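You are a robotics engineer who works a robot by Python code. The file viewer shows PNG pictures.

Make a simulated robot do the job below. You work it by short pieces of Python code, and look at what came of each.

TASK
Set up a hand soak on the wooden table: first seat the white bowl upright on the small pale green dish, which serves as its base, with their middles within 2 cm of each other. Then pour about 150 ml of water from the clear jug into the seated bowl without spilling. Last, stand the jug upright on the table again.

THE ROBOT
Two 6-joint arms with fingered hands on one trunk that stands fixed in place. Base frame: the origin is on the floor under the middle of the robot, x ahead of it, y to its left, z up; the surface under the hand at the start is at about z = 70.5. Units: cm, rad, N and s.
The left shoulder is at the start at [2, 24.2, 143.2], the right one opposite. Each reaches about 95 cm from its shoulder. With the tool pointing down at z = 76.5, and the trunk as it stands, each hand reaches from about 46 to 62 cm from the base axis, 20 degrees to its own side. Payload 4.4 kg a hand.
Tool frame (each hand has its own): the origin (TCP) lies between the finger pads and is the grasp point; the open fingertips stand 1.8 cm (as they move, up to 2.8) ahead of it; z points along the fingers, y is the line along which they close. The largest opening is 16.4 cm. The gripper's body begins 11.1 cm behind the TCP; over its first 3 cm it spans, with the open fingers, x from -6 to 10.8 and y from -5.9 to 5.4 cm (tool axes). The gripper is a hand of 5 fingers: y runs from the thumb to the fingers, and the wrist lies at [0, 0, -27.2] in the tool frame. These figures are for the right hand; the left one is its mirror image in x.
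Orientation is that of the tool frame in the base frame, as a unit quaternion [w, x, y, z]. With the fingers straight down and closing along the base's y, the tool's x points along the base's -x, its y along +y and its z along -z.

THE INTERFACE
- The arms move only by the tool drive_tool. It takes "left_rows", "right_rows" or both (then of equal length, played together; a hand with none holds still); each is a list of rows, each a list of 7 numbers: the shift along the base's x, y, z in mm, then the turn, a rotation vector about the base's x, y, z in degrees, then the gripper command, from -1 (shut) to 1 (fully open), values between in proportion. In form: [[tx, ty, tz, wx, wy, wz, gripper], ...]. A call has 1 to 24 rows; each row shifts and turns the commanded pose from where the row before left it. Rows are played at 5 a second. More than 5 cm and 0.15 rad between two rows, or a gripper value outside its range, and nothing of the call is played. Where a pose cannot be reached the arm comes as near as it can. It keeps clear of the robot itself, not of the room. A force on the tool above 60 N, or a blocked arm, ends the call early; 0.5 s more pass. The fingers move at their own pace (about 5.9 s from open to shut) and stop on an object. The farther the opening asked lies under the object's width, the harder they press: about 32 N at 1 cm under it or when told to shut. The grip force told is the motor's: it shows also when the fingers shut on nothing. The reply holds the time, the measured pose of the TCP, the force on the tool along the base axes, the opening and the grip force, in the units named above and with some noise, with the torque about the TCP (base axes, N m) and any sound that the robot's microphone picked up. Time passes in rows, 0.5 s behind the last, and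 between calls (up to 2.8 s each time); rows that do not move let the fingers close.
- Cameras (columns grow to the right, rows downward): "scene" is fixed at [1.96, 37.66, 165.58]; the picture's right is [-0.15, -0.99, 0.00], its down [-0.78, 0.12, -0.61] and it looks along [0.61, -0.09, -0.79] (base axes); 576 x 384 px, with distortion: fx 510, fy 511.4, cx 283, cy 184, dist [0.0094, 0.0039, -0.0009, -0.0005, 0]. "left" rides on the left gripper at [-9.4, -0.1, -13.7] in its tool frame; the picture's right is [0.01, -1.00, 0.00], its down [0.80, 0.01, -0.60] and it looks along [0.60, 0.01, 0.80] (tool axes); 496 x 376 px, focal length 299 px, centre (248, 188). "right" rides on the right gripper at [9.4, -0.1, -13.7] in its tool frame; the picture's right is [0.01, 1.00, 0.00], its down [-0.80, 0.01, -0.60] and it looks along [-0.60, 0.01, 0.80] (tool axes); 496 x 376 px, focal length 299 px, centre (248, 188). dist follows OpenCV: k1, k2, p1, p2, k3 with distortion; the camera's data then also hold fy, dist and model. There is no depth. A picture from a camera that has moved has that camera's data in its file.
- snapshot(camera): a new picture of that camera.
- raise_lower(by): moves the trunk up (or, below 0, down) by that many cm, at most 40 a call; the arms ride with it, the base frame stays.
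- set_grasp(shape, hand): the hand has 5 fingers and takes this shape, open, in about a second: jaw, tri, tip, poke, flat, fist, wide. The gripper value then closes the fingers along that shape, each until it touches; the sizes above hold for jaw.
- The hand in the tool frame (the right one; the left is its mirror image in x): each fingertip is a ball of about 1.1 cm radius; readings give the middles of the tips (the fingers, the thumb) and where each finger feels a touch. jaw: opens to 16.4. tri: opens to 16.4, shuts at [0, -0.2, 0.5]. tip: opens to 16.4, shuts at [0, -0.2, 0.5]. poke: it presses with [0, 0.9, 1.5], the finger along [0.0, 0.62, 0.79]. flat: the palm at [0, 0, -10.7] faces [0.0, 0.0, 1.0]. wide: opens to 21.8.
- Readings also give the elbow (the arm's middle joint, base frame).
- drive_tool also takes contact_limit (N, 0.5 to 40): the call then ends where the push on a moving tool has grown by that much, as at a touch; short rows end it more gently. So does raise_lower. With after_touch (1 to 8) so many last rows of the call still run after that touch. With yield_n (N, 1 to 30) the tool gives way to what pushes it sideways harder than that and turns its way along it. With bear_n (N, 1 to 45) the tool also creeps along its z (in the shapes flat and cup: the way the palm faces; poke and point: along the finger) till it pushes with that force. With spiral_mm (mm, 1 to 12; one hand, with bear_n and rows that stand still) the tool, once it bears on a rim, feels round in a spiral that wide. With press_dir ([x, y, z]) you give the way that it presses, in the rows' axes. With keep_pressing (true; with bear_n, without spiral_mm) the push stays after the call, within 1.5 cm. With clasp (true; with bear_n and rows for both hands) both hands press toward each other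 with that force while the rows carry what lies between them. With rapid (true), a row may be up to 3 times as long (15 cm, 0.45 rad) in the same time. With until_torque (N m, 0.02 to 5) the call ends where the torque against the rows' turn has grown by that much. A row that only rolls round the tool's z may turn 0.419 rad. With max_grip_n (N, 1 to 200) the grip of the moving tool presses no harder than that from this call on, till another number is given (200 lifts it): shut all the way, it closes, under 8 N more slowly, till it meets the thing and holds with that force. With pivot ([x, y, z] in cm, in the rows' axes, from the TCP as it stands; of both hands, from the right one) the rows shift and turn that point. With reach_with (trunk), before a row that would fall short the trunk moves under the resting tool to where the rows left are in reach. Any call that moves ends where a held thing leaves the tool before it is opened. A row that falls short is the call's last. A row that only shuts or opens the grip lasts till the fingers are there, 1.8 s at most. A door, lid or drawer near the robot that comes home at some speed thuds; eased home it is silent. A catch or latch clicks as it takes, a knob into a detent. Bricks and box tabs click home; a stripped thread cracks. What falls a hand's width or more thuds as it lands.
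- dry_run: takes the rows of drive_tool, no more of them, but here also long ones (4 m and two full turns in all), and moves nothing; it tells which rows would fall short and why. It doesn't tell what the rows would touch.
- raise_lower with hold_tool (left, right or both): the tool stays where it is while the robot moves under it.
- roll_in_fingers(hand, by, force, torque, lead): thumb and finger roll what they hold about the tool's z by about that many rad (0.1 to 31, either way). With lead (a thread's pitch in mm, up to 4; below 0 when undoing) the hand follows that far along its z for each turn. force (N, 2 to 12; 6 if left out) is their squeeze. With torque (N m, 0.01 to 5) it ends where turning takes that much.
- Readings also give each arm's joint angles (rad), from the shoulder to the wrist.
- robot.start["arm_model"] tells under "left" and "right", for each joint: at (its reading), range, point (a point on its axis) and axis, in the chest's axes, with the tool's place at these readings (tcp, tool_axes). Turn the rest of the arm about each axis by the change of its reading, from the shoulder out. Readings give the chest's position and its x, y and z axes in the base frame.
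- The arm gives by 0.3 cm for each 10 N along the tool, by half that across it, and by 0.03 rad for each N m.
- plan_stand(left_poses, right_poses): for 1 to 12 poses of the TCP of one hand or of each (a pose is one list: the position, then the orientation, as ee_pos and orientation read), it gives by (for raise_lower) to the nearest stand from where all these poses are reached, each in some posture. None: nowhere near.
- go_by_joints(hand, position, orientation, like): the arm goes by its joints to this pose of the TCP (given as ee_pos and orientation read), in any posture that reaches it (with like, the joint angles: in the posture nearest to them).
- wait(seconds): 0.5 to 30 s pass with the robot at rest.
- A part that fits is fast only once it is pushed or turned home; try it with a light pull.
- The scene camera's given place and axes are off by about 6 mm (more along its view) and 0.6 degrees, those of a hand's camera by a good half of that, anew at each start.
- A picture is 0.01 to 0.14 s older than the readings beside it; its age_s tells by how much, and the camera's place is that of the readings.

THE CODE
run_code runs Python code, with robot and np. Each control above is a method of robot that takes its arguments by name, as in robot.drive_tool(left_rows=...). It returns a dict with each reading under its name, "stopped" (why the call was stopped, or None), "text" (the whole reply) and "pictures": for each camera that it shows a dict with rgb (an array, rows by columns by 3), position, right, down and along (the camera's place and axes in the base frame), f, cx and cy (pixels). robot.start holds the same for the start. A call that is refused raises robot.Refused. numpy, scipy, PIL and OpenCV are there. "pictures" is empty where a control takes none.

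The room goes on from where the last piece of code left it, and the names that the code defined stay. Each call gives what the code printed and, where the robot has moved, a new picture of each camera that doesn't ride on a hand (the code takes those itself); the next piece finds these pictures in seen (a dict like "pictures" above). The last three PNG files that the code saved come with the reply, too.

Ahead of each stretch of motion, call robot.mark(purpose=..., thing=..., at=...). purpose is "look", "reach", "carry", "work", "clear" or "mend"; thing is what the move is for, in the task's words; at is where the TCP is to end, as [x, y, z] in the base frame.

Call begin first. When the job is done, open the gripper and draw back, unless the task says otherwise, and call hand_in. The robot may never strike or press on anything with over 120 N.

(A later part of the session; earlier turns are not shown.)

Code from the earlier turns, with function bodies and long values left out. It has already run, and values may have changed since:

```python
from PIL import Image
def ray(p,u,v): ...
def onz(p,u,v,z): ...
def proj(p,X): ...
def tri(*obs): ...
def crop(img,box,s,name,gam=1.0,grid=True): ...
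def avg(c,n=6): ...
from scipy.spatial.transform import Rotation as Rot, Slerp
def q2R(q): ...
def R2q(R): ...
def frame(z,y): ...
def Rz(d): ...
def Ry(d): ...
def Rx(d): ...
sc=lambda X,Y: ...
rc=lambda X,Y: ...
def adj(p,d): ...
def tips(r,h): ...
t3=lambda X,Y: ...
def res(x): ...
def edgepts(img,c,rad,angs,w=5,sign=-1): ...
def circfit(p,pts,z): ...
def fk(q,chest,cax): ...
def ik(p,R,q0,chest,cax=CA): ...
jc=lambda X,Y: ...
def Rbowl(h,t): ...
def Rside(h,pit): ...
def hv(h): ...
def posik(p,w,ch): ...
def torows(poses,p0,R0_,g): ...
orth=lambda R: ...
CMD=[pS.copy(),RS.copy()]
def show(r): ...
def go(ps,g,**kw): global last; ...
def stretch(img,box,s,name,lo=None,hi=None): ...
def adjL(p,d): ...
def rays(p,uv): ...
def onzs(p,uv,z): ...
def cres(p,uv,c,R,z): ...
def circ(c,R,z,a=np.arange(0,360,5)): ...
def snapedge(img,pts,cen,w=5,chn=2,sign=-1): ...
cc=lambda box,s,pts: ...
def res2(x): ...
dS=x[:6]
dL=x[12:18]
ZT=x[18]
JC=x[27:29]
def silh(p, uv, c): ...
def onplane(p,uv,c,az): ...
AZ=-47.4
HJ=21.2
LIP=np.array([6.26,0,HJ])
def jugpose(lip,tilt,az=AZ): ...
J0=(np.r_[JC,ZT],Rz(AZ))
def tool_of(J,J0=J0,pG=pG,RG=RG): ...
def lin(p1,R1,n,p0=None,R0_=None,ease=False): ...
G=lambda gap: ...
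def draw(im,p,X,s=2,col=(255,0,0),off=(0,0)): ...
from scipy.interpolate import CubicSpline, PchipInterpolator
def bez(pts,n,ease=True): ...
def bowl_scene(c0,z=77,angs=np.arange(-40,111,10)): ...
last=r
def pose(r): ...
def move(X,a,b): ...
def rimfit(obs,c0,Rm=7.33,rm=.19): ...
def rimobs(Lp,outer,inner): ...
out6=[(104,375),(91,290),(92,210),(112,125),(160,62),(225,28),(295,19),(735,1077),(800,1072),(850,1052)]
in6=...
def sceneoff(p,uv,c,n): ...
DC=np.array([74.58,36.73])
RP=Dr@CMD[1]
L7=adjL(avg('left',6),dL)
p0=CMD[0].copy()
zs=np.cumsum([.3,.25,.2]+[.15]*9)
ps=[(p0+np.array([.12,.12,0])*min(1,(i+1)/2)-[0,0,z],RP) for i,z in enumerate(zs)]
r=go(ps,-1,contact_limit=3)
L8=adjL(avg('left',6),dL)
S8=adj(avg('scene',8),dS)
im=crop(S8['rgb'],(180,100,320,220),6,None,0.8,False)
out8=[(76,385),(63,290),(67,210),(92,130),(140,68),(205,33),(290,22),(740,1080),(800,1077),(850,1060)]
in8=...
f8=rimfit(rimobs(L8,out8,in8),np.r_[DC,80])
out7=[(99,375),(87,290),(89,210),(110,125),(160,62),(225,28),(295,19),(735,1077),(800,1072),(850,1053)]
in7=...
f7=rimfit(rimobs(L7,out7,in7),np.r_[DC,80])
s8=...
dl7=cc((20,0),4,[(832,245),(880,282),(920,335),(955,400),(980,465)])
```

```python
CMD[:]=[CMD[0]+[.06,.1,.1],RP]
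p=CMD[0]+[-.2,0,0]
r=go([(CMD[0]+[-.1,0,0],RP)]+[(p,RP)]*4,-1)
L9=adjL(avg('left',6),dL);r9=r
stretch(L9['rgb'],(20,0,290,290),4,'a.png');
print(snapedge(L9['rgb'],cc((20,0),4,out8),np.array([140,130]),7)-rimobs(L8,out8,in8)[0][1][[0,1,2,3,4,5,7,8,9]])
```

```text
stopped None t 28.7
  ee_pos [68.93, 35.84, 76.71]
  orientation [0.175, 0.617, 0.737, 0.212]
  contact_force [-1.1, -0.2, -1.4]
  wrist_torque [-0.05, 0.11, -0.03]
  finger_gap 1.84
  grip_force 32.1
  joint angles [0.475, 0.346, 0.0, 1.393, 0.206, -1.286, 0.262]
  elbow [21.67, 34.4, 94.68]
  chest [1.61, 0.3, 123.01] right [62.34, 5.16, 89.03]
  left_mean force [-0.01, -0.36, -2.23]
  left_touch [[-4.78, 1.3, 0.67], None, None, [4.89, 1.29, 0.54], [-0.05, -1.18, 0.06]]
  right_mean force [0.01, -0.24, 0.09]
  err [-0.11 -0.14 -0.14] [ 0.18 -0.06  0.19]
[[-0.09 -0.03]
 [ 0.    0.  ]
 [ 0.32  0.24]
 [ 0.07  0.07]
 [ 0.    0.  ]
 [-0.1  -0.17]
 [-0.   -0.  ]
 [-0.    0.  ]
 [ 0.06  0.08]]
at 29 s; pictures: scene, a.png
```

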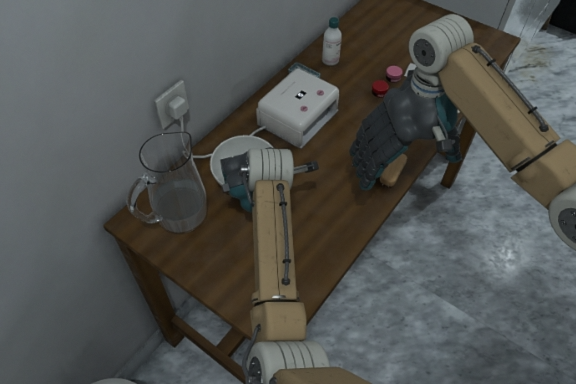

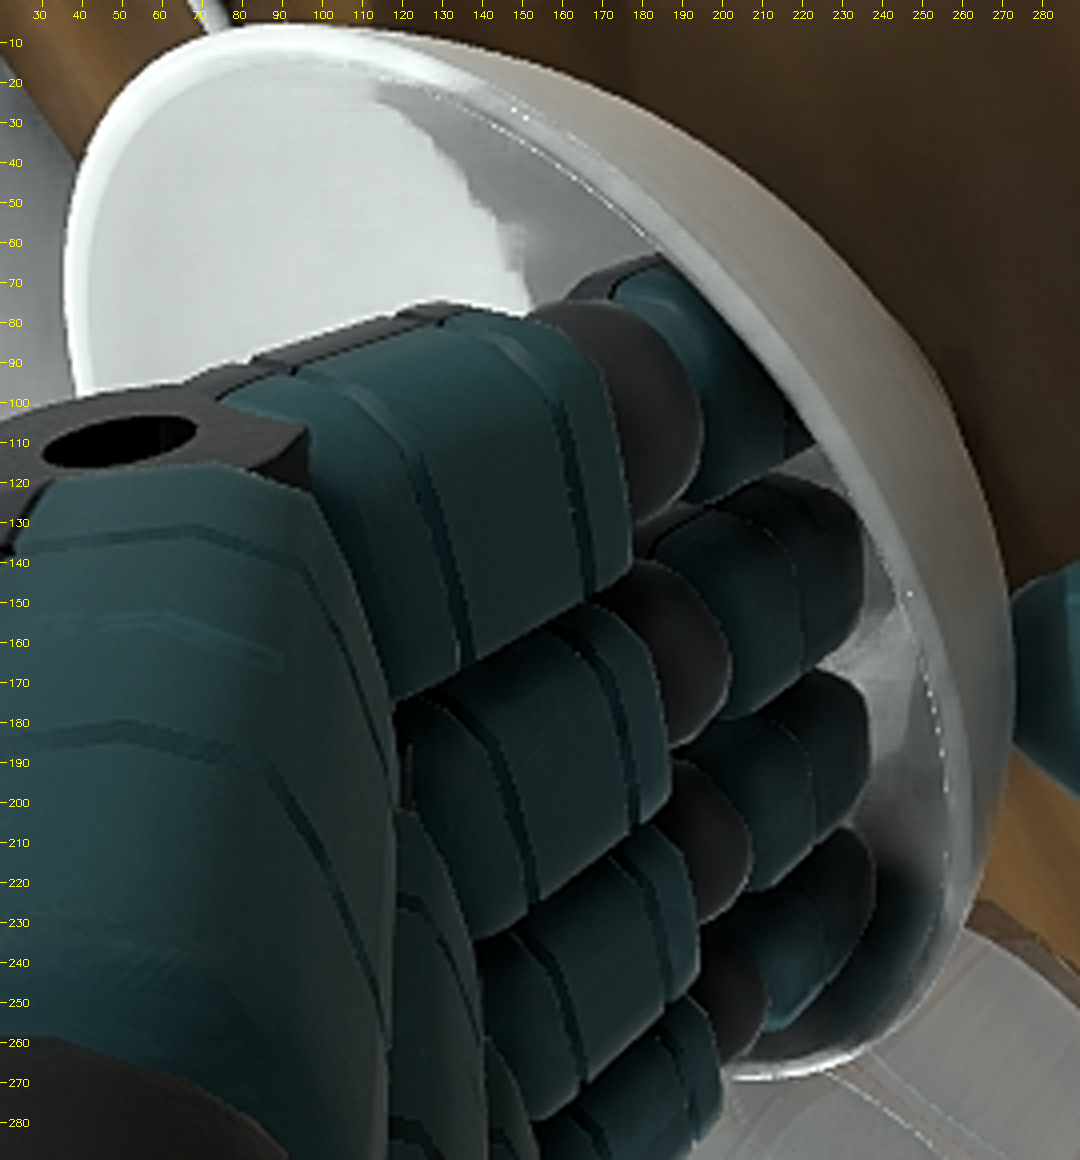

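```python
piv=np.array([74.46,36.64,72.6]);ps=[]
for a in [1.4,2.8]:
    D=Ry(a);ps.append((piv+D@(CMD[0]-piv)-[0,0,.02*a],D@CMD[1]))
r=go(ps,-1)
robot.mark(purpose='clear',thing='white bowl',at=(CMD[0]-7*CMD[1][:,2]).tolist())
r=go([(CMD[0],CMD[1])],G(5.3))
L10=adjL(avg('left',6),dL);r10=r
stretch(L10['rgb'],(20,0,290,290),4,'a.png');
S10=adj(avg('scene',8),dS)
im=crop(S10['rgb'],(180,100,320,220),6,None,0.8,False)
for X in [circ(DC,7.5,79.3),circ(DC,4.05,73.05)]: draw(im,S10,X,6,off=(180,100))
Image.fromarray(im).save('c.png')
```

```text
stopped None t 29.5
  ee_pos [69.22, 35.68, 76.95]
  orientation [0.159, 0.622, 0.742, 0.194]
  contact_force [-1.1, 0.4, -1.7]
  wrist_torque [-0.03, 0.07, 0.03]
  finger_gap 1.83
  grip_force 32.0
  joint angles [0.518, 0.353, 0.0, 1.351, 0.225, -1.337, 0.253]
  elbow [23.0, 34.46, 95.31]
  chest [1.63, 0.3, 123.01] right [62.37, 5.16, 89.03]
  left_touch [[-4.78, 1.11, 0.59], None, None, [4.92, 1.35, 0.58], [-0.03, -1.2, 0.14]]
  err [-0.03 -0.3  -0.1 ] [-0.22 -0.02  0.15]
stopped None t 30.9
  ee_pos [69.23, 35.68, 76.93]
  orientation [0.161, 0.621, 0.742, 0.194]
  contact_force [0.2, -0.1, 0.2]
  wrist_torque [0.02, -0.01, 0.01]
  finger_gap 5.18
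  grip_force 0.0
  joint angles [0.517, 0.353, 0.0, 1.351, 0.225, -1.332, 0.253]
  elbow [23.04, 34.51, 95.84]
  chest [1.6, 0.3, 123.01] right [62.36, 5.15, 89.04]
  left_mean force [-0.29, -0.11, -0.51]
  right_mean force [-0.29, 0.19, -0.18]
  err [-0.02 -0.3  -0.12] [-0.38 -0.21  0.19]
at 31 s; pictures: scene, a.png, c.png
```

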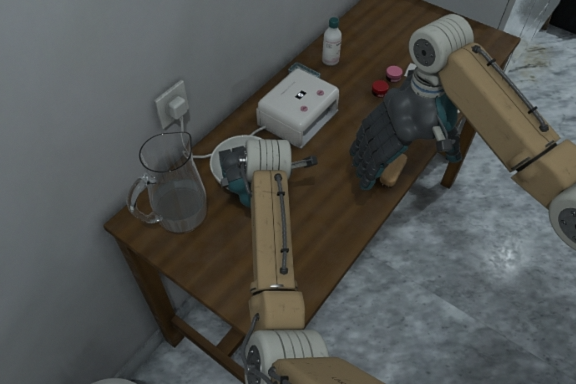

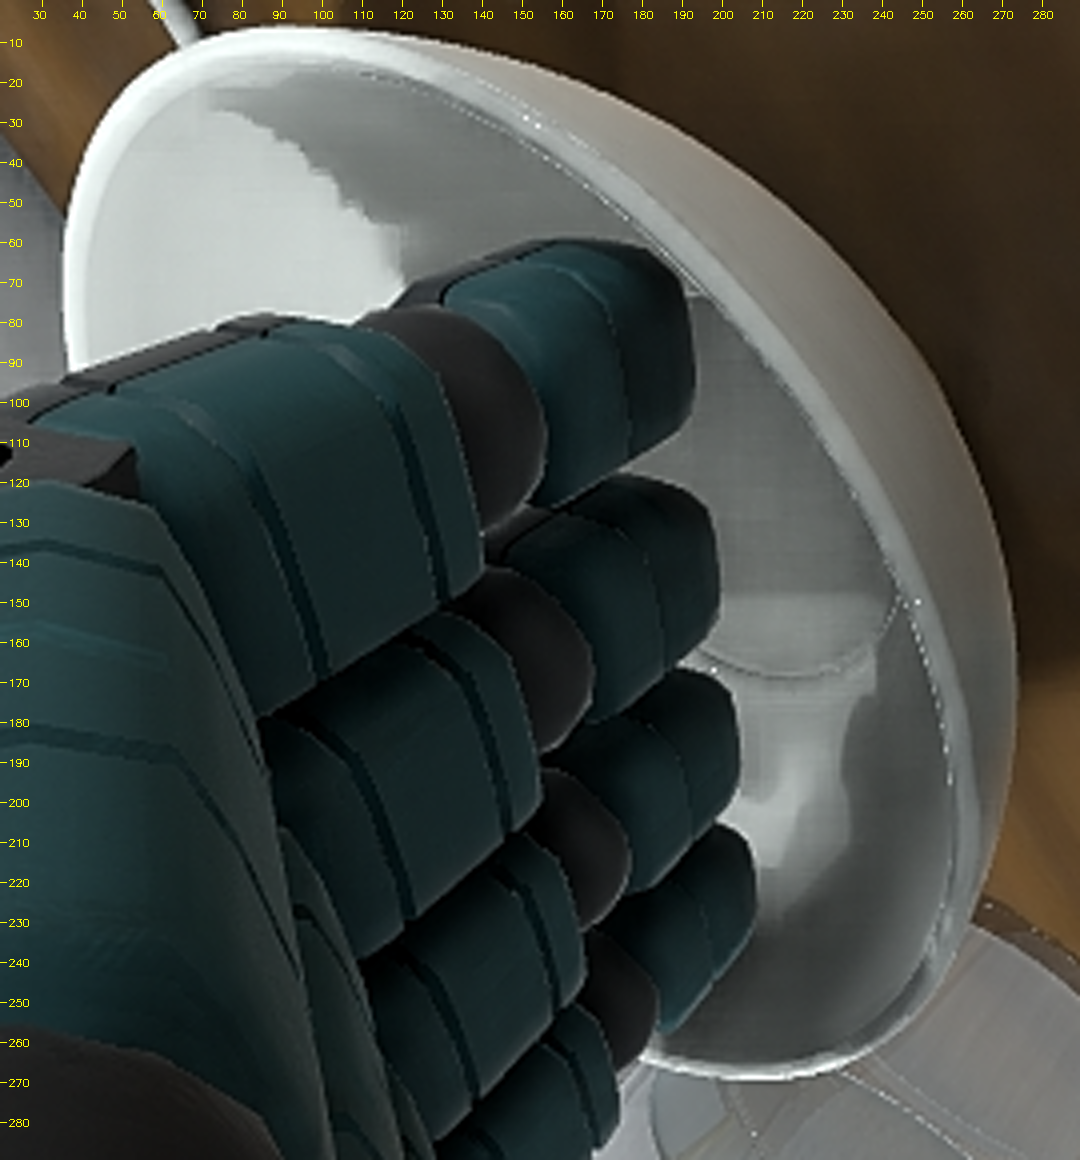

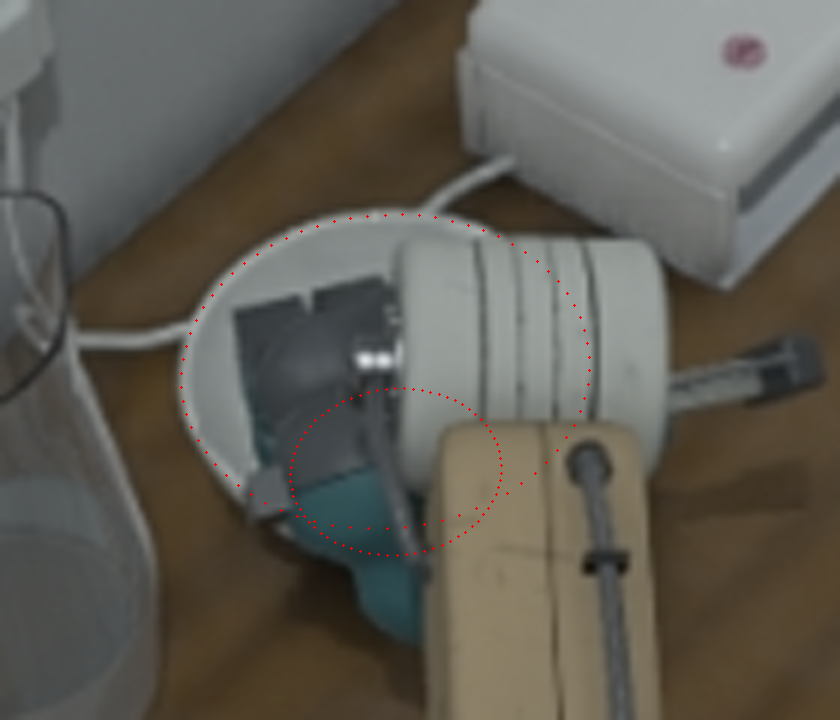

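```python
out10=[(71,360),(63,290),(67,210),(92,135),(140,72),(215,35),(300,27),(700,1072),(760,1080),(810,1075),(860,1058)]
in10=[(430,90),(490,120),(550,158),(605,198),(660,246),(720,308),(780,380),(835,462),(880,545),(915,625),(940,710),(951,790),(949,880)]
f10=rimfit(rimobs(L10,out10,in10),np.r_[DC,80]);print(f10)
BS=np.array([74.65,36.7]);ZB=79.45
JH=np.array([0,.5,2.5,5.5,8.5,11.5,14.5,17,19,21.2]);JR=np.array([5.2,5.5,5.73,5.85,5.76,5.48,5.05,4.72,4.6,4.95])
HC=np.array([[4.8,17.6],[6.4,18.6],[8.2,18.3],[9.7,16.7],[10.4,14.5],[10.2,12.0],[9.2,9.2],[7.9,7.0],[6.1,6.1]])
HC=CubicSpline(np.arange(9),HC)(np.linspace(0,8,60))
def handS(gap):
    a=gap/16.4;S_=[]
    def seg(x,pts,r):
        for p,q in zip(pts,pts[1:]):
            for t in np.linspace(0,1,4): S_.append([x,*(np.array(p)*(1-t)+np.array(q)*t),r])
    for x in(-4.3,-1.4,1.4,4.3): seg(x,[(1.1+gap/2,.6),(3.2+7*a,-.5-.9*a),(5.8+3.8*a,-2.3-2.2*a),(4.5,-10)],1.2)
    seg(0,[(-1.4-gap/2,.3),(-3.8-6.6*a,-1.5),(-5.7-2.3*a,-5.2),(-4.3,-11)],1.45)
    for x in(-4.5,-1.5,1.5,4.5):
        for y in(-4.3,0,4):
            for z in(-12.5,-15.5): S_.append([x,y,z,1.7])
    S_+=[[-9.6,0,-13.7,1.7],[0,0,-21,3.5],[0,0,-27.2,6]]
    return np.array(S_)
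Rh=np.array(last['right_ee_pos'])+(handS(16.4)[:,:3]*[-1,1,1])@q2R(last['right_orientation']).T;Rhr=handS(16.4)[:,3]
HPT=np.concatenate([np.c_[HC[:,0],np.full(60,w),HC[:,1]] for w in(-.55,.55)])
BPR=np.c_[np.interp(np.linspace(0,6.7,30),[0,1,2,3,4,5,6,6.7],[7.33,7.2,6.93,6.47,5.9,5.15,4.25,3.55]),ZB-.19-np.linspace(0,6.7,30)]
def dbowl(X): return np.linalg.norm(np.c_[np.linalg.norm(X[:,:2]-BS,axis=1),X[:,2]][:,None]-BPR,axis=2).min(1)-.19
def clear(p,R,gap,J=None):
    J=J or J0;Hs=handS(gap);X=p+Hs[:,:3]@R.T;r=Hs[:,3];Y=(X-J[0])@J[1]
    rad=np.linalg.norm(Y[:,:2],axis=1)-np.interp(Y[:,2],JH,JR)
    dj=np.where(Y[:,2]>HJ,np.hypot(np.maximum(rad,0),Y[:,2]-HJ),rad)
    return np.array([(dj-r).min(),(np.linalg.norm(Y[:,None]-HPT,axis=2).min(1)-.7-r).min(),(dbowl(X)-r).min(),(X[:,2]-r).min()-ZT,(np.linalg.norm(X[:,None]-Rh,axis=2)-Rhr-r[:,None]).min()])
def grasp(h,pit,hc,roll=6.5):
    R=Rside(h,pit)@Rz(roll);return np.r_[JC,ZT+hc]-.3*R[:,2],R
print('jug handle bowl table right')
for h in [58,63,68]:
  for pit in [18,24,30]:
    for hc in [10.8,11.5,12.2]:
        p,R=grasp(h,pit,hc);pp,RR=tool_of(jugpose(np.r_[BS-2*hv(-62),82],82,-62),J0,p,R)
        print(h,pit,hc,clear(p,R,13.4)[:3],clear(p,R,11)[:3],'pour',clear(pp,RR,11)[2:])
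```

```text
(array([74.62, 36.7 , 79.35]), array([-0.02, -0.01,  1.  ]), array([ 0.51, -1.01]), np.float64(0.013824856627548425))
jug handle bowl table right
58 18 10.8 [ 0.98 -1.78  0.15] [-0.2  -0.89  0.48] pour [ 1.28  4.76 10.11]
58 18 11.5 [ 1.04 -1.58  0.74] [-0.14 -0.64  1.11] pour [1.06 4.86 9.44]
58 18 12.2 [ 1.11 -1.38  1.38] [-0.07 -0.42  1.7 ] pour [0.89 4.96 8.78]
58 24 10.8 [ 0.98 -1.75  0.31] [-0.2  -0.8   0.72] pour [0.43 5.41 7.5 ]
58 24 11.5 [ 1.05 -1.52  0.92] [-0.13 -0.58  1.27] pour [0.33 5.5  6.84]
58 24 12.2 [ 1.11 -1.31  1.57] [-0.07 -0.37  1.87] pour [0.28 5.6  6.19]
58 30 10.8 [ 0.99 -1.65  0.49] [-0.19 -0.74  0.88] pour [0.09 6.11 5.13]
58 30 11.5 [ 1.06 -1.45  1.11] [-0.13 -0.51  1.45] pour [0.15 6.2  4.5 ]
58 30 12.2 [ 1.12 -1.27  1.77] [-0.06 -0.32  2.06] pour [0.14 6.3  3.87]
63 18 10.8 [ 0.98 -1.3   0.15] [-0.2  -0.81  0.15] pour [ 0.43  2.61 10.88]
63 18 11.5 [ 1.04 -1.19  0.59] [-0.14 -0.56  0.59] pour [ 0.16  2.71 10.25]
63 18 12.2 [ 1.11 -1.04  1.13] [-0.07 -0.36  1.13] pour [-0.05  2.81  9.62]
63 24 10.8 [ 0.98 -1.32  0.73] [-0.2  -0.74  0.97] pour [-0.51  3.34  8.37]
63 24 11.5 [ 1.05 -1.17  1.26] [-0.13 -0.52  1.6 ] pour [-0.64  3.44  7.75]
63 24 12.2 [ 1.11 -1.01  1.84] [-0.07 -0.31  2.15] pour [-0.68  3.54  7.14]
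63 30 10.8 [ 0.99 -1.27  0.88] [-0.19 -0.68  1.25] pour [-0.6   4.15  6.11]
63 30 11.5 [ 1.06 -1.13  1.43] [-0.13 -0.45  1.76] pour [-0.48  4.25  5.52]
63 30 12.2 [ 1.12 -0.99  2.03] [-0.06 -0.25  2.32] pour [-0.35  4.34  4.94]
68 18 10.8 [ 0.98 -1.42 -0.71] [-0.2  -0.85 -0.71] pour [-0.27  0.53 11.88]
68 18 11.5 [ 1.04 -1.22 -0.05] [-0.14 -0.64 -0.05] pour [-0.59  0.63 11.28]
68 18 12.2 [ 1.11 -1.04  0.63] [-0.07 -0.48  0.63] pour [-0.87  0.72 10.68]
68 24 10.8 [ 0.98 -1.32  0.67] [-0.2  -0.68  0.67] pour [-1.44  1.34  9.47]
68 24 11.5 [ 1.05 -1.12  1.36] [-0.13 -0.5   1.36] pour [-1.58  1.44  8.89]
68 24 12.2 [ 1.11 -0.95  2.05] [-0.07 -0.37  2.05] pour [-1.52  1.54  8.33]
68 30 10.8 [ 0.99 -1.19  1.32] [-0.19 -0.55  1.55] pour [-0.84  2.25  7.32]
68 30 11.5 [ 1.06 -1.    1.88] [-0.13 -0.36  2.14] pour [-0.71  2.35  6.78]
68 30 12.2 [ 1.12 -0.86  2.41] [-0.06 -0.28  2.68] pour [-0.82  2.45  6.26]
at 31 s; pictures: none, as the robot has not moved
```

```python
HPT[:,0]=-np.abs(HPT[:,0])
print('jug handle bowl table right')
for h in [54,58,62]:
  for pit in [15,20,26]:
    for hc in [10.8,11.5,12.2]:
        p,R=grasp(h,pit,hc);pp,RR=tool_of(jugpose(np.r_[BS-2.5*hv(-60),83],82,-60),J0,p,R)
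        Hs=handS(11);k=np.argmin(dbowl(pp+Hs[:,:3]@RR.T)-Hs[:,3])
        print(h,pit,hc,clear(p,R,13.2)[:3],clear(p,R,11)[:3],'pour',clear(pp,RR,11)[2:],Hs[k])
```

```text
jug handle bowl table right
54 15 10.8 [ 0.88 -0.23 -0.15] [-0.21 -0.14  0.24] pour [ 3.13  7.25 10.33] [ -4.5  -4.3 -12.5   1.7]
54 15 11.5 [ 0.94 -0.37  0.49] [-0.14  0.07  0.82] pour [2.92 7.35 9.65] [ -4.5  -4.3 -12.5   1.7]
54 15 12.2 [ 1.01 -0.86  1.16] [-0.08 -0.57  1.44] pour [2.28 7.44 8.96] [ 0.   -7.57 -3.97  1.45]
54 20 10.8 [ 0.88 -0.24 -0.01] [-0.2   0.15  0.38] pour [2.48 7.64 8.05] [ -4.5  -4.3 -12.5   1.7]
54 20 11.5 [ 0.95 -0.63  0.65] [-0.14 -0.12  0.96] pour [2.33 7.74 7.36] [ -4.5  -4.3 -12.5   1.7]
54 20 12.2 [ 1.01 -1.02  1.32] [-0.07 -0.73  1.59] pour [1.91 7.84 6.68] [ 0.   -7.24 -5.2   1.45]
54 26 10.8 [ 0.89 -0.45  0.18] [-0.2   0.2   0.54] pour [1.92 7.67 5.46] [ -4.5  -4.3 -12.5   1.7]
54 26 11.5 [ 0.95 -0.87  0.85] [-0.13 -0.34  1.14] pour [1.88 7.77 4.78] [ -4.5  -4.3 -12.5   1.7]
54 26 12.2 [ 1.02 -1.36  1.53] [-0.07 -0.87  1.78] pour [1.39 7.86 4.11] [ 0.   -7.24 -5.2   1.45]
58 15 10.8 [0.88 0.33 0.1 ] [-0.21  0.3   0.34] pour [ 2.37  5.46 10.72] [ -4.5  -4.3 -12.5   1.7]
58 15 11.5 [ 0.94 -0.07  0.69] [-0.14  0.14  0.98] pour [ 2.13  5.56 10.04] [ -4.5  -4.3 -12.5   1.7]
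58 15 12.2 [ 1.01 -0.62  1.31] [-0.08 -0.47  1.53] pour [1.94 5.66 9.36] [ -4.5  -4.3 -12.5   1.7]
58 20 10.8 [0.88 0.11 0.23] [-0.2   0.6   0.59] pour [1.69 5.97 8.46] [ -4.5  -4.3 -12.5   1.7]
58 20 11.5 [ 0.95 -0.31  0.82] [-0.14  0.11  1.16] pour [1.53 6.07 7.79] [ -4.5  -4.3 -12.5   1.7]
58 20 12.2 [ 1.01 -0.77  1.46] [-0.07 -0.49  1.75] pour [1.42 6.16 7.12] [ -4.5  -4.3 -12.5   1.7]
58 26 10.8 [ 0.89 -0.23  0.4 ] [-0.2   0.43  0.77] pour [1.17 6.63 5.93] [ -4.5  -4.3 -12.5   1.7]
58 26 11.5 [ 0.95 -0.6   1.01] [-0.13 -0.09  1.33] pour [1.14 6.73 5.27] [ -4.5  -4.3 -12.5   1.7]
58 26 12.2 [ 1.02 -0.97  1.65] [-0.07 -0.7   1.94] pour [1.1  6.83 4.61] [ 0.   -7.24 -5.2   1.45]
62 15 10.8 [0.88 0.61 0.1 ] [-0.21  0.6   0.1 ] pour [ 1.62  3.71 11.23] [ -4.5  -4.3 -12.5   1.7]
62 15 11.5 [0.94 0.17 0.33] [-0.14  0.07  0.33] pour [ 1.35  3.81 10.57] [ -4.5  -4.3 -12.5   1.7]
62 15 12.2 [ 1.01 -0.38  0.74] [-0.08 -0.44  0.74] pour [1.13 3.9  9.92] [ -4.5  -4.3 -12.5   1.7]
62 20 10.8 [0.88 0.42 0.49] [-0.2   0.77  0.63] pour [0.91 4.27 9.03] [ -4.5  -4.3 -12.5   1.7]
62 20 11.5 [ 0.95 -0.    1.1 ] [-0.14  0.29  1.11] pour [0.73 4.36 8.38] [ -4.5  -4.3 -12.5   1.7]
62 20 12.2 [ 1.01 -0.52  1.67] [-0.07 -0.33  1.67] pour [0.62 4.46 7.74] [ -4.5  -4.3 -12.5   1.7]
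62 26 10.8 [0.89 0.13 0.71] [-0.2   0.63  1.03] pour [0.45 5.   6.57] [ -4.5  -4.3 -12.5   1.7]
62 26 11.5 [ 0.95 -0.26  1.26] [-0.13  0.13  1.58] pour [0.44 5.1  5.95] [ -4.5  -4.3 -12.5   1.7]
62 26 12.2 [ 1.02 -0.71  1.86] [-0.07 -0.41  2.14] pour [0.47 5.2  5.32] [ -4.5  -4.3 -12.5   1.7]
at 31 s; pictures: none, as the robot has not moved
```

```python
def jugpose(lip,tilt,az=AZ,tw=0):
    R=Rz(az)@Ry(tilt)@Rz(tw);return np.array(lip)-R@LIP,R
for roll in [0,2]:
 for h in [59,62,65]:
  for pit in [18,23]:
    for hc in [11.1,11.6]:
        p,R=grasp(h,pit,hc,roll);s=''
        for tw in [0,-7]:
            pp,RR=tool_of(jugpose(np.r_[BS-2.5*hv(-55),82.7],82,-55,tw),J0,p,R);s+=str(clear(pp,RR,11)[2:])
        print(roll,h,pit,hc,clear(p,R,13.2)[:3],clear(p,R,11.1)[:3],'pour',s)
```

```text
0 59 18 11.1 [0.76 0.34 0.93] [-0.28  0.57  0.93] pour [1.67 5.07 7.35][2.11 7.47 6.52]
0 59 18 11.6 [0.78 0.13 1.28] [-0.26  0.69  1.28] pour [1.49 5.14 6.89][1.66 7.53 6.03]
0 59 23 11.1 [0.82 0.16 1.61] [-0.21  0.72  1.8 ] pour [1.24 5.62 5.3 ][1.66 7.49 4.41]
0 59 23 11.6 [ 0.84 -0.03  2.06] [-0.19  0.48  2.22] pour [1.04 5.69 4.86][1.21 7.56 3.94]
0 62 18 11.1 [0.76 0.56 0.41] [-0.28  0.87  0.41] pour [1.08 3.78 7.91][1.93 6.77 6.85]
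0 62 18 11.6 [0.78 0.35 0.82] [-0.26  0.93  0.82] pour [0.97 3.85 7.47][1.48 6.84 6.37]
0 62 23 11.1 [0.82 0.37 1.42] [-0.21  0.98  1.42] pour [0.68 4.37 5.93][1.49 7.26 4.79]
0 62 23 11.6 [0.84 0.18 1.88] [-0.19  0.72  1.88] pour [0.66 4.44 5.51][1.03 7.33 4.32]
0 65 18 11.1 [0.76 0.73 0.04] [-0.28  1.18  0.04] pour [0.5  2.51 8.57][1.33 5.46 7.28]
0 65 18 11.6 [0.78 0.52 0.52] [-0.26  0.95  0.52] pour [0.37 2.58 8.15][1.25 5.53 6.82]
0 65 23 11.1 [0.82 0.57 1.18] [-0.21  1.22  1.18] pour [0.14 3.14 6.66][1.05 5.99 5.28]
0 65 23 11.6 [0.84 0.39 1.67] [-0.19  0.96  1.67] pour [0.12 3.21 6.26][0.88 6.06 4.83]
2 59 18 11.1 [0.9  0.3  0.98] [-0.14  0.62  0.98] pour [1.59 5.07 7.35][2.35 7.42 6.52]
2 59 18 11.6 [0.92 0.06 1.29] [-0.12  0.57  1.29] pour [1.48 5.14 6.89][1.89 7.49 6.03]
2 59 23 11.1 [0.92 0.08 1.31] [-0.13  0.61  1.55] pour [1.12 5.62 5.3 ][1.9  7.44 4.41]
2 59 23 11.6 [ 0.97 -0.14  1.75] [-0.08  0.33  1.97] pour [1.08 5.69 4.86][1.44 7.51 3.94]
2 62 18 11.1 [0.9  0.51 0.42] [-0.14  0.92  0.42] pour [1.01 3.78 7.91][1.84 6.77 6.85]
2 62 18 11.6 [0.92 0.27 0.8 ] [-0.12  0.7   0.8 ] pour [0.89 3.85 7.47][1.72 6.84 6.37]
2 62 23 11.1 [0.92 0.32 1.38] [-0.13  0.89  1.38] pour [0.56 4.37 5.93][1.47 7.26 4.79]
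2 62 23 11.6 [0.97 0.09 1.82] [-0.08  0.59  1.82] pour [0.52 4.44 5.51][1.27 7.33 4.32]
2 65 18 11.1 [ 0.9   0.68 -0.02] [-0.14  1.06 -0.02] pour [0.43 2.51 8.57][1.24 5.46 7.28]
2 65 18 11.6 [0.92 0.44 0.44] [-0.12  0.7   0.44] pour [0.29 2.58 8.15][1.15 5.53 6.82]
2 65 23 11.1 [0.92 0.54 1.09] [-0.13  1.1   1.09] pour [-0.    3.14  6.66][0.91 5.99 5.28]
2 65 23 11.6 [0.97 0.31 1.57] [-0.08  0.81  1.57] pour [-0.03  3.21  6.26][0.9  6.06 4.83]
at 31 s; pictures: none, as the robot has not moved
```

```python
pG,RG=grasp(62,22,11.1,1)
ch=np.array(last['chest position'])+[.47,.58,-.63];CA=last['chest axes']
ch=ch+np.array(last['left_ee_pos'])-fk(last['left_joint angles'],ch,CA)[0]
Rpre=Rside(44,24)@Rz(1);ppre=np.r_[JC,ZT+11.6]-11.5*Rpre[:,2]
qpre,e,_=ik(ppre,Rpre,[.3,.2,0,1.6,2.2,.9,-.3],ch,CA);print(qpre,e,ppre)
pa=CMD[0]-4.6*CMD[1][:,2]+[.2,0,0];qa,e,_=ik(pa,CMD[1],last['left_joint angles'],ch,CA);print(qa,pa)
A=[(CMD[0]+(pa-CMD[0])*s,CMD[1]) for s in(.2,.55,1)]
PB=[pa]+bez([pa,pa+[-4,-.5,7],[57,38,90],ppre],100,False);PB_=[]
for s,p in zip(np.linspace(0,1,101),PB):
    w=qa[4:]+(qpre[4:]-qa[4:])*s;q=posik(p,w,ch);PB_.append((p,orth(fk(q,ch,CA)[1])))
angs=np.r_[0,np.cumsum([Rot.from_matrix(b[1]@a[1].T).magnitude() for a,b in zip(PB_,PB_[1:])])];print(angs[-1],Rot.from_matrix(Rpre@CMD[1].T).magnitude())
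n=int(np.ceil(angs[-1]/.14));ss=np.interp(np.linspace(0,angs[-1],n+1)[1:],angs,np.linspace(0,1,101))
sl=Slerp(np.linspace(0,1,101),Rot.from_matrix([R for p,R in PB_]));cs=CubicSpline(np.linspace(0,1,101),np.array(PB))
path2=A+[(cs(s),sl(min(s,1)).as_matrix()) for s in ss]
gaps=[5.3]*3+[min(13.6,5.3+.56*(i+1)) for i in range(n)]
for (p,R),g in zip(path2,gaps): print(p,R[:,2],R[:,1],round(g,1),clear(p,R,g))
def appr(d):
    s=np.clip((11.5-d)/9.7,0,1);s=s*s*(3-2*s)*.4+.6*s;R=Rside(44+18*s,24-2*s)@Rz(1)
    return np.r_[JC,ZT+11.1+.5*(d-.3)/11.2]-d*R[:,2],R
pathC=[appr(d) for d in[9.8,8,6.2,4.5,3,1.8,.9,.3]]
print()
for p,R in pathC: print(p,clear(p,R,13.3))
print(len(path2),robot.dry_run(left_rows=torows(path2[:24],*CMD,0))['text'])
print(robot.dry_run(left_rows=torows(path2[2:][-19:]+[pathC[-1]]+[tool_of(jugpose(np.r_[BS-2.5*hv(-55),z],t,-55,-7),J0,pG,RG) for t,z in[(60,84),(90,83)]],*CMD,0))['text'])
```

```text
[ 0.17  0.16  0.    1.82  2.46  1.16 -0.71] 3.2166212642047956e-14 [60.97 44.4  86.57]
[ 0.5   0.39  0.    1.51  0.26 -1.48  0.28] [67.26 35.56 81.07]
2.9060093454087466 2.079184956034237
[68.86 35.9  77.86] [ 0.48  0.09 -0.87] [0.86 0.15 0.49] 5.3 [ 4.47 12.98  0.87  3.88  6.95]
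[68.16 35.75 79.26] [ 0.48  0.09 -0.87] [0.86 0.15 0.49] 5.3 [ 4.57 13.32  0.97  5.29  6.82]
[67.26 35.56 81.07] [ 0.48  0.09 -0.87] [0.86 0.15 0.49] 5.3 [ 4.81 13.43  1.93  7.1   6.99]
[66.74 35.51 81.94] [ 0.57  0.03 -0.82] [0.81 0.09 0.57] 5.9 [ 5.18 13.26  2.4   7.46  7.77]
[66.09 35.51 82.9 ] [ 0.66 -0.05 -0.75] [0.75 0.05 0.66] 6.4 [ 5.37 13.11  2.96  7.9   8.75]
[65.31 35.57 83.93] [ 0.73 -0.13 -0.67] [0.68 0.02 0.73] 7.0 [ 5.2  12.91  3.61  8.35 10.45]
[64.39 35.73 84.99] [ 0.79 -0.21 -0.58] [0.6  0.03 0.8 ] 7.5 [ 4.9  12.57  4.35  8.62 12.57]
[63.47 36.01 85.92] [ 0.84 -0.27 -0.47] [0.51 0.09 0.86] 8.1 [ 4.52 12.01  5.05  8.84 14.46]
[62.69 36.33 86.61] [ 0.88 -0.29 -0.37] [0.43 0.19 0.89] 8.7 [ 4.03 11.39  5.58  8.97 15.53]
[62.09 36.66 87.09] [ 0.92 -0.28 -0.27] [0.35 0.3  0.89] 9.2 [ 3.52 10.57  5.94  9.08 16.8 ]
[61.61 36.98 87.42] [ 0.95 -0.25 -0.18] [0.27 0.41 0.87] 9.8 [ 3.18  9.77  6.15  9.23 17.29]
[61.23 37.29 87.67] [ 0.98 -0.19 -0.11] [0.19 0.52 0.83] 10.3 [ 3.06  9.01  6.27  9.47 17.5 ]
[60.91 37.6  87.85] [ 0.99 -0.13 -0.05] [0.11 0.62 0.78] 10.9 [ 3.09  8.42  6.33  9.8  16.86]
[60.64 37.91 87.99] [ 1.   -0.05  0.  ] [0.03 0.7  0.71] 11.5 [ 3.25  7.96  6.35  9.71 16.09]
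[60.41 38.23 88.1 ] [1.   0.04 0.04] [-0.05  0.77  0.63] 12.0 [ 3.65  7.6   6.35  9.28 15.37]
[60.21 38.57 88.17] [0.99 0.13 0.06] [-0.14  0.83  0.55] 12.6 [ 4.13  7.46  6.37  9.11 14.66]
[60.03 38.93 88.21] [0.97 0.22 0.07] [-0.23  0.86  0.45] 13.1 [ 4.75  7.6   6.4   9.22 14.06]
[59.89 39.33 88.23] [0.95 0.31 0.06] [-0.31  0.88  0.36] 13.6 [ 5.44  8.01  6.49  9.6  13.69]
[59.77 39.8  88.2 ] [0.92 0.4  0.03] [-0.39  0.88  0.26] 13.6 [ 6.1   8.71  6.67 10.26 13.59]
[59.71 40.36 88.13] [ 0.88  0.48 -0.01] [-0.47  0.87  0.17] 13.6 [ 6.63  9.2   6.86 11.15 13.39]
[59.72 41.05 87.97] [ 0.83  0.55 -0.08] [-0.54  0.84  0.08] 13.6 [ 6.66  9.31  6.98 12.16 13.26]
[59.88 41.95 87.69] [ 0.78  0.6  -0.17] [-0.61  0.79  0.02] 13.6 [ 6.5   8.91  6.9  11.99 13.03]
[60.28 43.11 87.21] [ 0.72  0.63 -0.29] [-0.66  0.75 -0.01] 13.6 [ 6.1   7.67  6.41 11.36 12.97]
[60.97 44.4  86.57] [ 0.66  0.63 -0.41] [-0.69  0.72  0.02] 13.6 [ 5.33  6.03  5.46 11.03 12.69]

[62.35 45.19 85.76] [ 4.3   4.72  4.62 10.21 10.96]
[63.81 46.07 84.91] [3.35 3.54 3.86 9.35 8.91]
[65.17 47.07 84.07] [2.52 2.55 3.   8.51 7.07]
[66.3  48.18 83.3 ] [1.97 1.83 2.16 7.73 5.9 ]
[67.15 49.28 82.65] [1.5  1.37 1.82 7.07 5.54]
[67.74 50.22 82.14] [1.15 0.96 1.69 6.56 5.72]
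[68.13 50.96 81.76] [1.   0.6  1.52 6.18 6.33]
[68.4  51.45 81.51] [0.93 0.35 1.19 5.93 6.76]
24 left hand would fall short: row 15 (row 15: the arm can't take that pose from this posture; short by 0.3 cm and 0.105 rad; another posture of the arm reaches the last pose; with reach_with the robot looks for a place from which the rows are in reach)
left fingertips at the last pose, as now bent (base frame): [[60.0, 48.5, 90.2], [59.2, 47.7, 87.5], [58.3, 47.0, 85.0], [57.4, 46.2, 82.3], [64.0, 41.6, 86.2]]
left hand would fall short: row 10 (row 10: the arm can't take that pose from this posture; short by 0.3 cm and 0.105 rad; another posture of the arm reaches the last pose; with reach_with the robot looks for a place from which the rows are in reach)
left fingertips at the last pose, as now bent (base frame): [[71.1, 44.8, 93.0], [68.7, 46.4, 92.8], [66.4, 47.9, 92.7], [64.0, 49.5, 92.5], [68.7, 48.0, 85.1]]
at 31 s; pictures: scene
```

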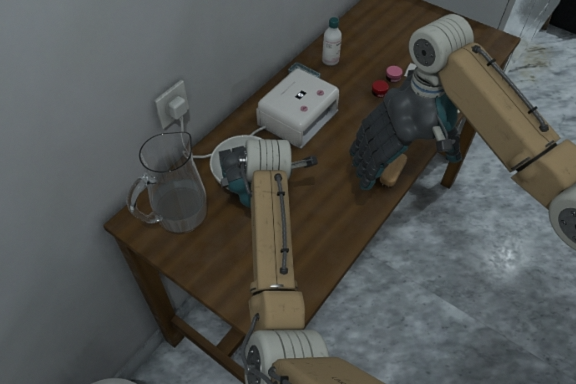

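```python
def mk(pw,dp):
    PB_=[]
    for s,p in zip(np.linspace(0,1,101),PB):
        q5=qa[4]+(qpre[4]-qa[4])*s**pw;q6=qa[5]+(qpre[5]-qa[5])*s;q7=qa[6]+(qpre[6]-qa[6])*s**(pw*pw)
        q=posik(p,(q5,q6,q7),ch);PB_.append((p,Ry(dp*np.sin(np.pi*s)**2)@orth(fk(q,ch,CA)[1])))
    angs=np.r_[0,np.cumsum([Rot.from_matrix(b[1]@a[1].T).magnitude() for a,b in zip(PB_,PB_[1:])])]
    n=int(np.ceil(angs[-1]/.142));ss=np.interp(np.linspace(0,angs[-1],n+1)[1:],angs,np.linspace(0,1,101))
    sl=Slerp(np.linspace(0,1,101),Rot.from_matrix([R for p,R in PB_]))
    return A+[(cs(s),sl(min(s,1)).as_matrix()) for s in ss]
V={}
tail=[pathC[-1]]+[tool_of(jugpose(np.r_[BS-2.5*hv(-55),83],90,-55,-7),J0,pG,RG)]
for pw in [1.3,1.6]:
    for dp_ in [-2,-1,0,1,2]:
        V[pw,dp_]=pth=mk(pw,dp_)
        print(pw,dp_,len(pth),np.min([clear(p,R,g) for (p,R),g in zip(pth[2:],gaps[2:])],0),robot.dry_run(left_rows=torows(pth[2:]+tail,*CMD,0))['text'].split('\n')[0][:150])
```

```text
1.3 -2 24 [3.27 6.03 1.93 7.1  6.99] left hand would fall short: row 12, 13, 14, 15, 16, 17, 18, 19 (row 12: joint 4 at its end (1 is at the shoulder); short by 0.3 cm and 0.07 rad; anoth
1.3 -1 24 [3.25 6.03 1.93 7.1  6.99] left hand would fall short: row 12, 13, 14, 15, 16, 17, 18 (row 12: the arm can't take that pose from this posture; short by 0.3 cm and 0.105 rad; ano
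1.3 0 24 [3.23 6.03 1.93 7.1  6.99] left hand would fall short: row 12, 13, 14 (row 12: the arm can't take that pose from this posture; short by 0.2 cm and 0.052 rad; another posture of 
1.3 1 24 [3.21 6.03 1.93 7.1  6.99] every row is in reach
1.3 2 24 [3.18 6.03 1.93 7.1  6.99] left hand would fall short: row 12, 13, 14, 15, 16 (row 12: the arm can't take that pose from this posture; short by 0.2 cm and 0.052 rad; another pos
1.6 -2 24 [3.37 6.03 1.93 7.1  6.99] left hand would fall short: row 12, 13, 14, 15, 16, 17, 18, 19, 20 (row 12: joint 4 at its end (1 is at the shoulder); short by 0.5 cm and 0.105 rad; 
1.6 -1 24 [3.36 6.03 1.93 7.1  6.99] left hand would fall short: row 12, 13, 14, 15, 16, 17, 18, 19 (row 12: the arm can't take that pose from this posture; short by 0.5 cm and 0.157 rad;
1.6 0 24 [3.34 6.03 1.93 7.1  6.99] left hand would fall short: row 12, 13, 14 (row 12: the arm can't take that pose from this posture; short by 0.4 cm and 0.122 rad; another posture of 
1.6 1 24 [3.32 6.03 1.93 7.1  6.99] every row is in reach
1.6 2 24 [3.31 6.03 1.93 7.1  6.99] left hand would fall short: row 12, 13, 14, 15, 16, 17 (row 12: the arm can't take that pose from this posture; short by 0.3 cm and 0.105 rad; another
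at 31 s; pictures: scene
```

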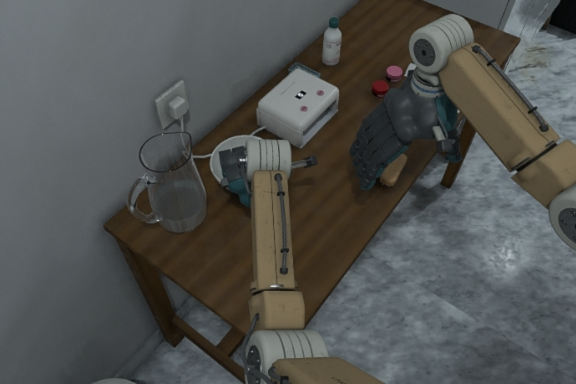

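```python
n=16
Rs=[R for p,R in lin(ppre,Rpre,n)]
path2=A+list(zip(bez([pa,pa+[-4,-.5,7],[57,38,89],ppre],n,False),Rs))
gaps=[5.3]*3+[min(13.4,5.3+.56*(i+1)) for i in range(n)]
q=last['left_joint angles']
pour_t=[tool_of(jugpose(np.r_[BS-2.5*hv(-55),z],t,-55,-7),J0,pG,RG) for t,z in[(30,92),(60,84),(90,83)]]
for (p,R),g in zip(path2+pathC+pour_t,gaps+[13.3]*11):
    q,e,pts=ik(p,R,q,ch,CA);print(p,q,round(e,2),clear(p,R,g))
print(robot.dry_run(left_rows=torows(path2[2:]+pathC[1::2]+pour_t,*CMD,0))['text'])
```

```text
[68.86 35.9  77.86] [ 0.52  0.37  0.    1.38  0.24 -1.37  0.25] 0.0 [ 4.47 12.98  0.87  3.88  6.95]
[68.16 35.75 79.26] [ 0.51  0.38  0.    1.44  0.25 -1.42  0.26] 0.0 [ 4.57 13.32  0.97  5.29  6.82]
[67.26 35.56 81.07] [ 0.5   0.39  0.    1.51  0.26 -1.48  0.28] 0.0 [ 4.81 13.43  1.93  7.1   6.99]
[66.49 35.5  82.32] [ 0.45  0.4   0.    1.6   0.25 -1.47  0.41] 0.0 [ 4.57 12.55  2.79  8.02  7.34]
[65.68 35.53 83.42] [ 0.4   0.4   0.    1.69  0.24 -1.45  0.55] 0.0 [ 4.06 11.55  3.73  8.83  7.81]
[64.85 35.64 84.39] [ 0.36  0.4   0.    1.76  0.21 -1.43  0.68] 0.0 [ 3.61 10.76  4.63  9.53  8.5 ]
[64.03 35.83 85.23] [ 0.31  0.39  0.    1.83  0.17 -1.4   0.81] 0.0 [ 3.62 10.16  5.43 10.14  9.37]
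[63.23 36.1  85.94] [ 0.27  0.38  0.    1.89  0.12 -1.38  0.93] 0.0 [ 3.93  9.69  6.09 10.69 10.25]
[62.46 36.45 86.53] [ 0.23  0.36  0.    1.94  0.06 -1.35  1.06] 0.0 [ 4.38  9.43  6.61 11.17 10.62]
[61.76 36.88 87.  ] [ 0.19  0.34  0.    1.97 -0.   -1.32  1.18] 0.0 [ 4.8   9.41  6.95 11.6  10.9 ]
[61.13 37.39 87.36] [ 0.16  0.31  0.    2.   -0.08 -1.29  1.3 ] 0.0 [ 4.99  9.54  7.13 12.   11.25]
[60.59 37.98 87.61] [ 0.14  0.28  0.    2.02 -0.16 -1.25  1.42] 0.0 [ 4.67  9.64  7.13 12.37 11.67]
[60.16 38.66 87.75] [ 0.12  0.25  0.    2.02 -0.24 -1.22  1.55] 0.0 [ 4.34  9.54  6.97 12.72 12.15]
[59.86 39.41 87.78] [ 0.1   0.22  0.    2.02 -0.32 -1.19  1.68] 0.0 [ 4.    9.3   6.68 13.05 12.68]
[59.71 40.25 87.72] [ 0.1   0.2   0.    2.   -0.4  -1.17  1.81] 0.0 [ 3.91  8.75  6.29 13.38 13.07]
[59.73 41.16 87.57] [ 0.1   0.18  0.    1.97 -0.48 -1.15  1.96] 0.0 [ 4.04  8.16  5.87 13.69 13.52]
[59.94 42.16 87.32] [ 0.12  0.16  0.    1.93 -0.56 -1.15  2.11] 0.0 [ 4.37  7.4   5.52 13.16 13.7 ]
[60.34 43.24 86.99] [ 0.14  0.16  0.    1.88 -0.63 -1.15  2.27] 0.0 [ 4.81  6.72  5.39 12.14 13.51]
[60.97 44.4  86.57] [ 0.17  0.16  0.    1.82 -0.68 -1.16  2.43] 0.0 [ 5.26  6.03  5.47 11.03 12.69]
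[62.35 45.19 85.76] [ 0.22  0.16  0.    1.73 -0.73 -1.16  2.5 ] 0.0 [ 4.3   4.72  4.62 10.21 10.96]
[63.81 46.07 84.91] [ 0.28  0.16  0.    1.61 -0.79 -1.17  2.58] 0.0 [3.35 3.54 3.86 9.35 8.91]
[65.17 47.07 84.07] [ 0.35  0.17  0.    1.49 -0.84 -1.19  2.68] 0.0 [2.52 2.55 3.   8.51 7.07]
[66.3  48.18 83.3 ] [ 0.41  0.18  0.    1.36 -0.88 -1.21  2.77] 0.0 [1.97 1.83 2.16 7.73 5.9 ]
[67.15 49.28 82.65] [ 0.47  0.19  0.    1.26 -0.91 -1.21  2.84] 0.0 [1.5  1.37 1.82 7.07 5.54]
[67.74 50.22 82.14] [ 0.5   0.2   0.    1.18 -0.92 -1.21  2.89] 0.0 [1.15 0.96 1.69 6.56 5.72]
[68.13 50.96 81.76] [ 0.51  0.22  0.    1.14 -0.91 -1.19  2.91] 0.0 [1.   0.6  1.52 6.18 6.33]
[68.4  51.45 81.51] [ 0.52  0.22  0.    1.12 -0.91 -1.18  2.92] 0.0 [0.93 0.35 1.19 5.93 6.76]
[67.7  47.49 86.43] [ 0.42  0.14  0.    1.32 -1.1  -1.13  2.34] 0.0 [-1.3   1.7   1.49 10.42  4.14]
[66.89 48.64 84.34] [ 0.45  0.12  0.    1.04 -1.48 -1.12  2.24] 0.0 [-1.86  2.37  0.03  4.79  4.96]
[67.89 47.21 89.15] [ 0.47  0.11  0.    0.99 -1.75 -1.13  1.92] 0.0 [-3.7   8.    2.    7.44  4.98]
every row is in reach
left fingertips at the last pose, as now bent (base frame): [[71.2, 44.8, 93.0], [68.7, 46.4, 92.8], [66.4, 47.9, 92.7], [64.0, 49.5, 92.5], [68.7, 48.0, 85.1]]
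at 31 s; pictures: scene
```

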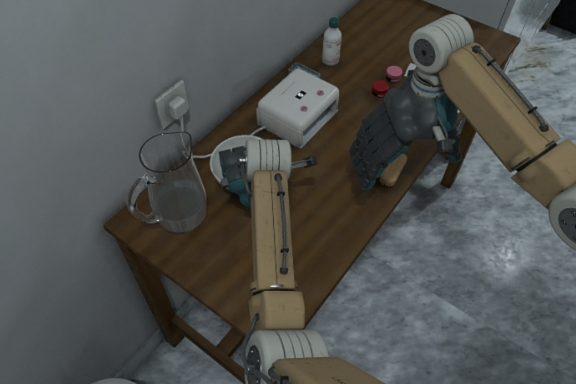

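```python
robot.mark(purpose='clear',thing='white bowl',at=pa.tolist())
r=go(path2[:3],G(5.3))
robot.mark(purpose='reach',thing='clear jug',at=pG.tolist())
r=go(path2[3:]+pathC[:2],[G(g) for g in gaps[3:]+[13.3,13.3]])
L11=adjL(avg('left',10),dL);r11=r;S11=adj(avg('scene',10),dS)
def jugwire(J):
    W=[circ([0,0],4.87,HJ-.02),circ([0,0],5.2,.2),circ([0,0],5.52,5.88),np.c_[-HC[:,0],0*HC[:,0],HC[:,1]],LIP[None]]
    return np.concatenate(W)@J[1].T+J[0]
im=crop(L11['rgb'],(0,0,496,376),3,None,0.8,False);draw(im,L11,jugwire(J0),3);Image.fromarray(im).save('a.png')
im=crop(S11['rgb'],(110,110,310,260),6,None,0.8,False)
for X in [circ(BS,7.5,79.4),jugwire(J0)]: draw(im,S11,X,6,off=(110,110))
Image.fromarray(im).save('b.png')
```

```text
stopped None t 32.0
  ee_pos [67.16, 35.48, 80.9]
  orientation [0.159, 0.622, 0.742, 0.194]
  contact_force [0.2, -0.9, -0.7]
  wrist_torque [0.02, 0.08, -0.04]
  finger_gap 5.32
  grip_force 0.0
  joint angles [0.49, 0.377, 0.0, 1.517, 0.243, -1.473, 0.283]
  elbow [22.27, 35.53, 95.53]
  chest [1.55, 0.37, 123.03] right [62.32, 5.15, 89.08]
  err [-0.1  -0.08 -0.17] [-0.22 -0.02  0.15]
stopped None t 36.1
  ee_pos [63.71, 45.97, 84.85]
  orientation [0.496, -0.346, 0.76, 0.237]
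  contact_force [-0.7, -0.7, -0.8]
  wrist_torque [0.01, 0.0, -0.03]
  finger_gap 13.55
  grip_force 0.1
  joint angles [0.278, 0.154, 0.0, 1.607, -0.806, -1.159, 2.594]
  elbow [15.07, 29.16, 89.65]
  chest [1.42, 0.34, 123.06] right [62.29, 5.21, 89.13]
  err [-0.1  -0.1  -0.06] [ 0.07  0.02 -0.04]
at 36 s; pictures: scene, a.png, b.png
```

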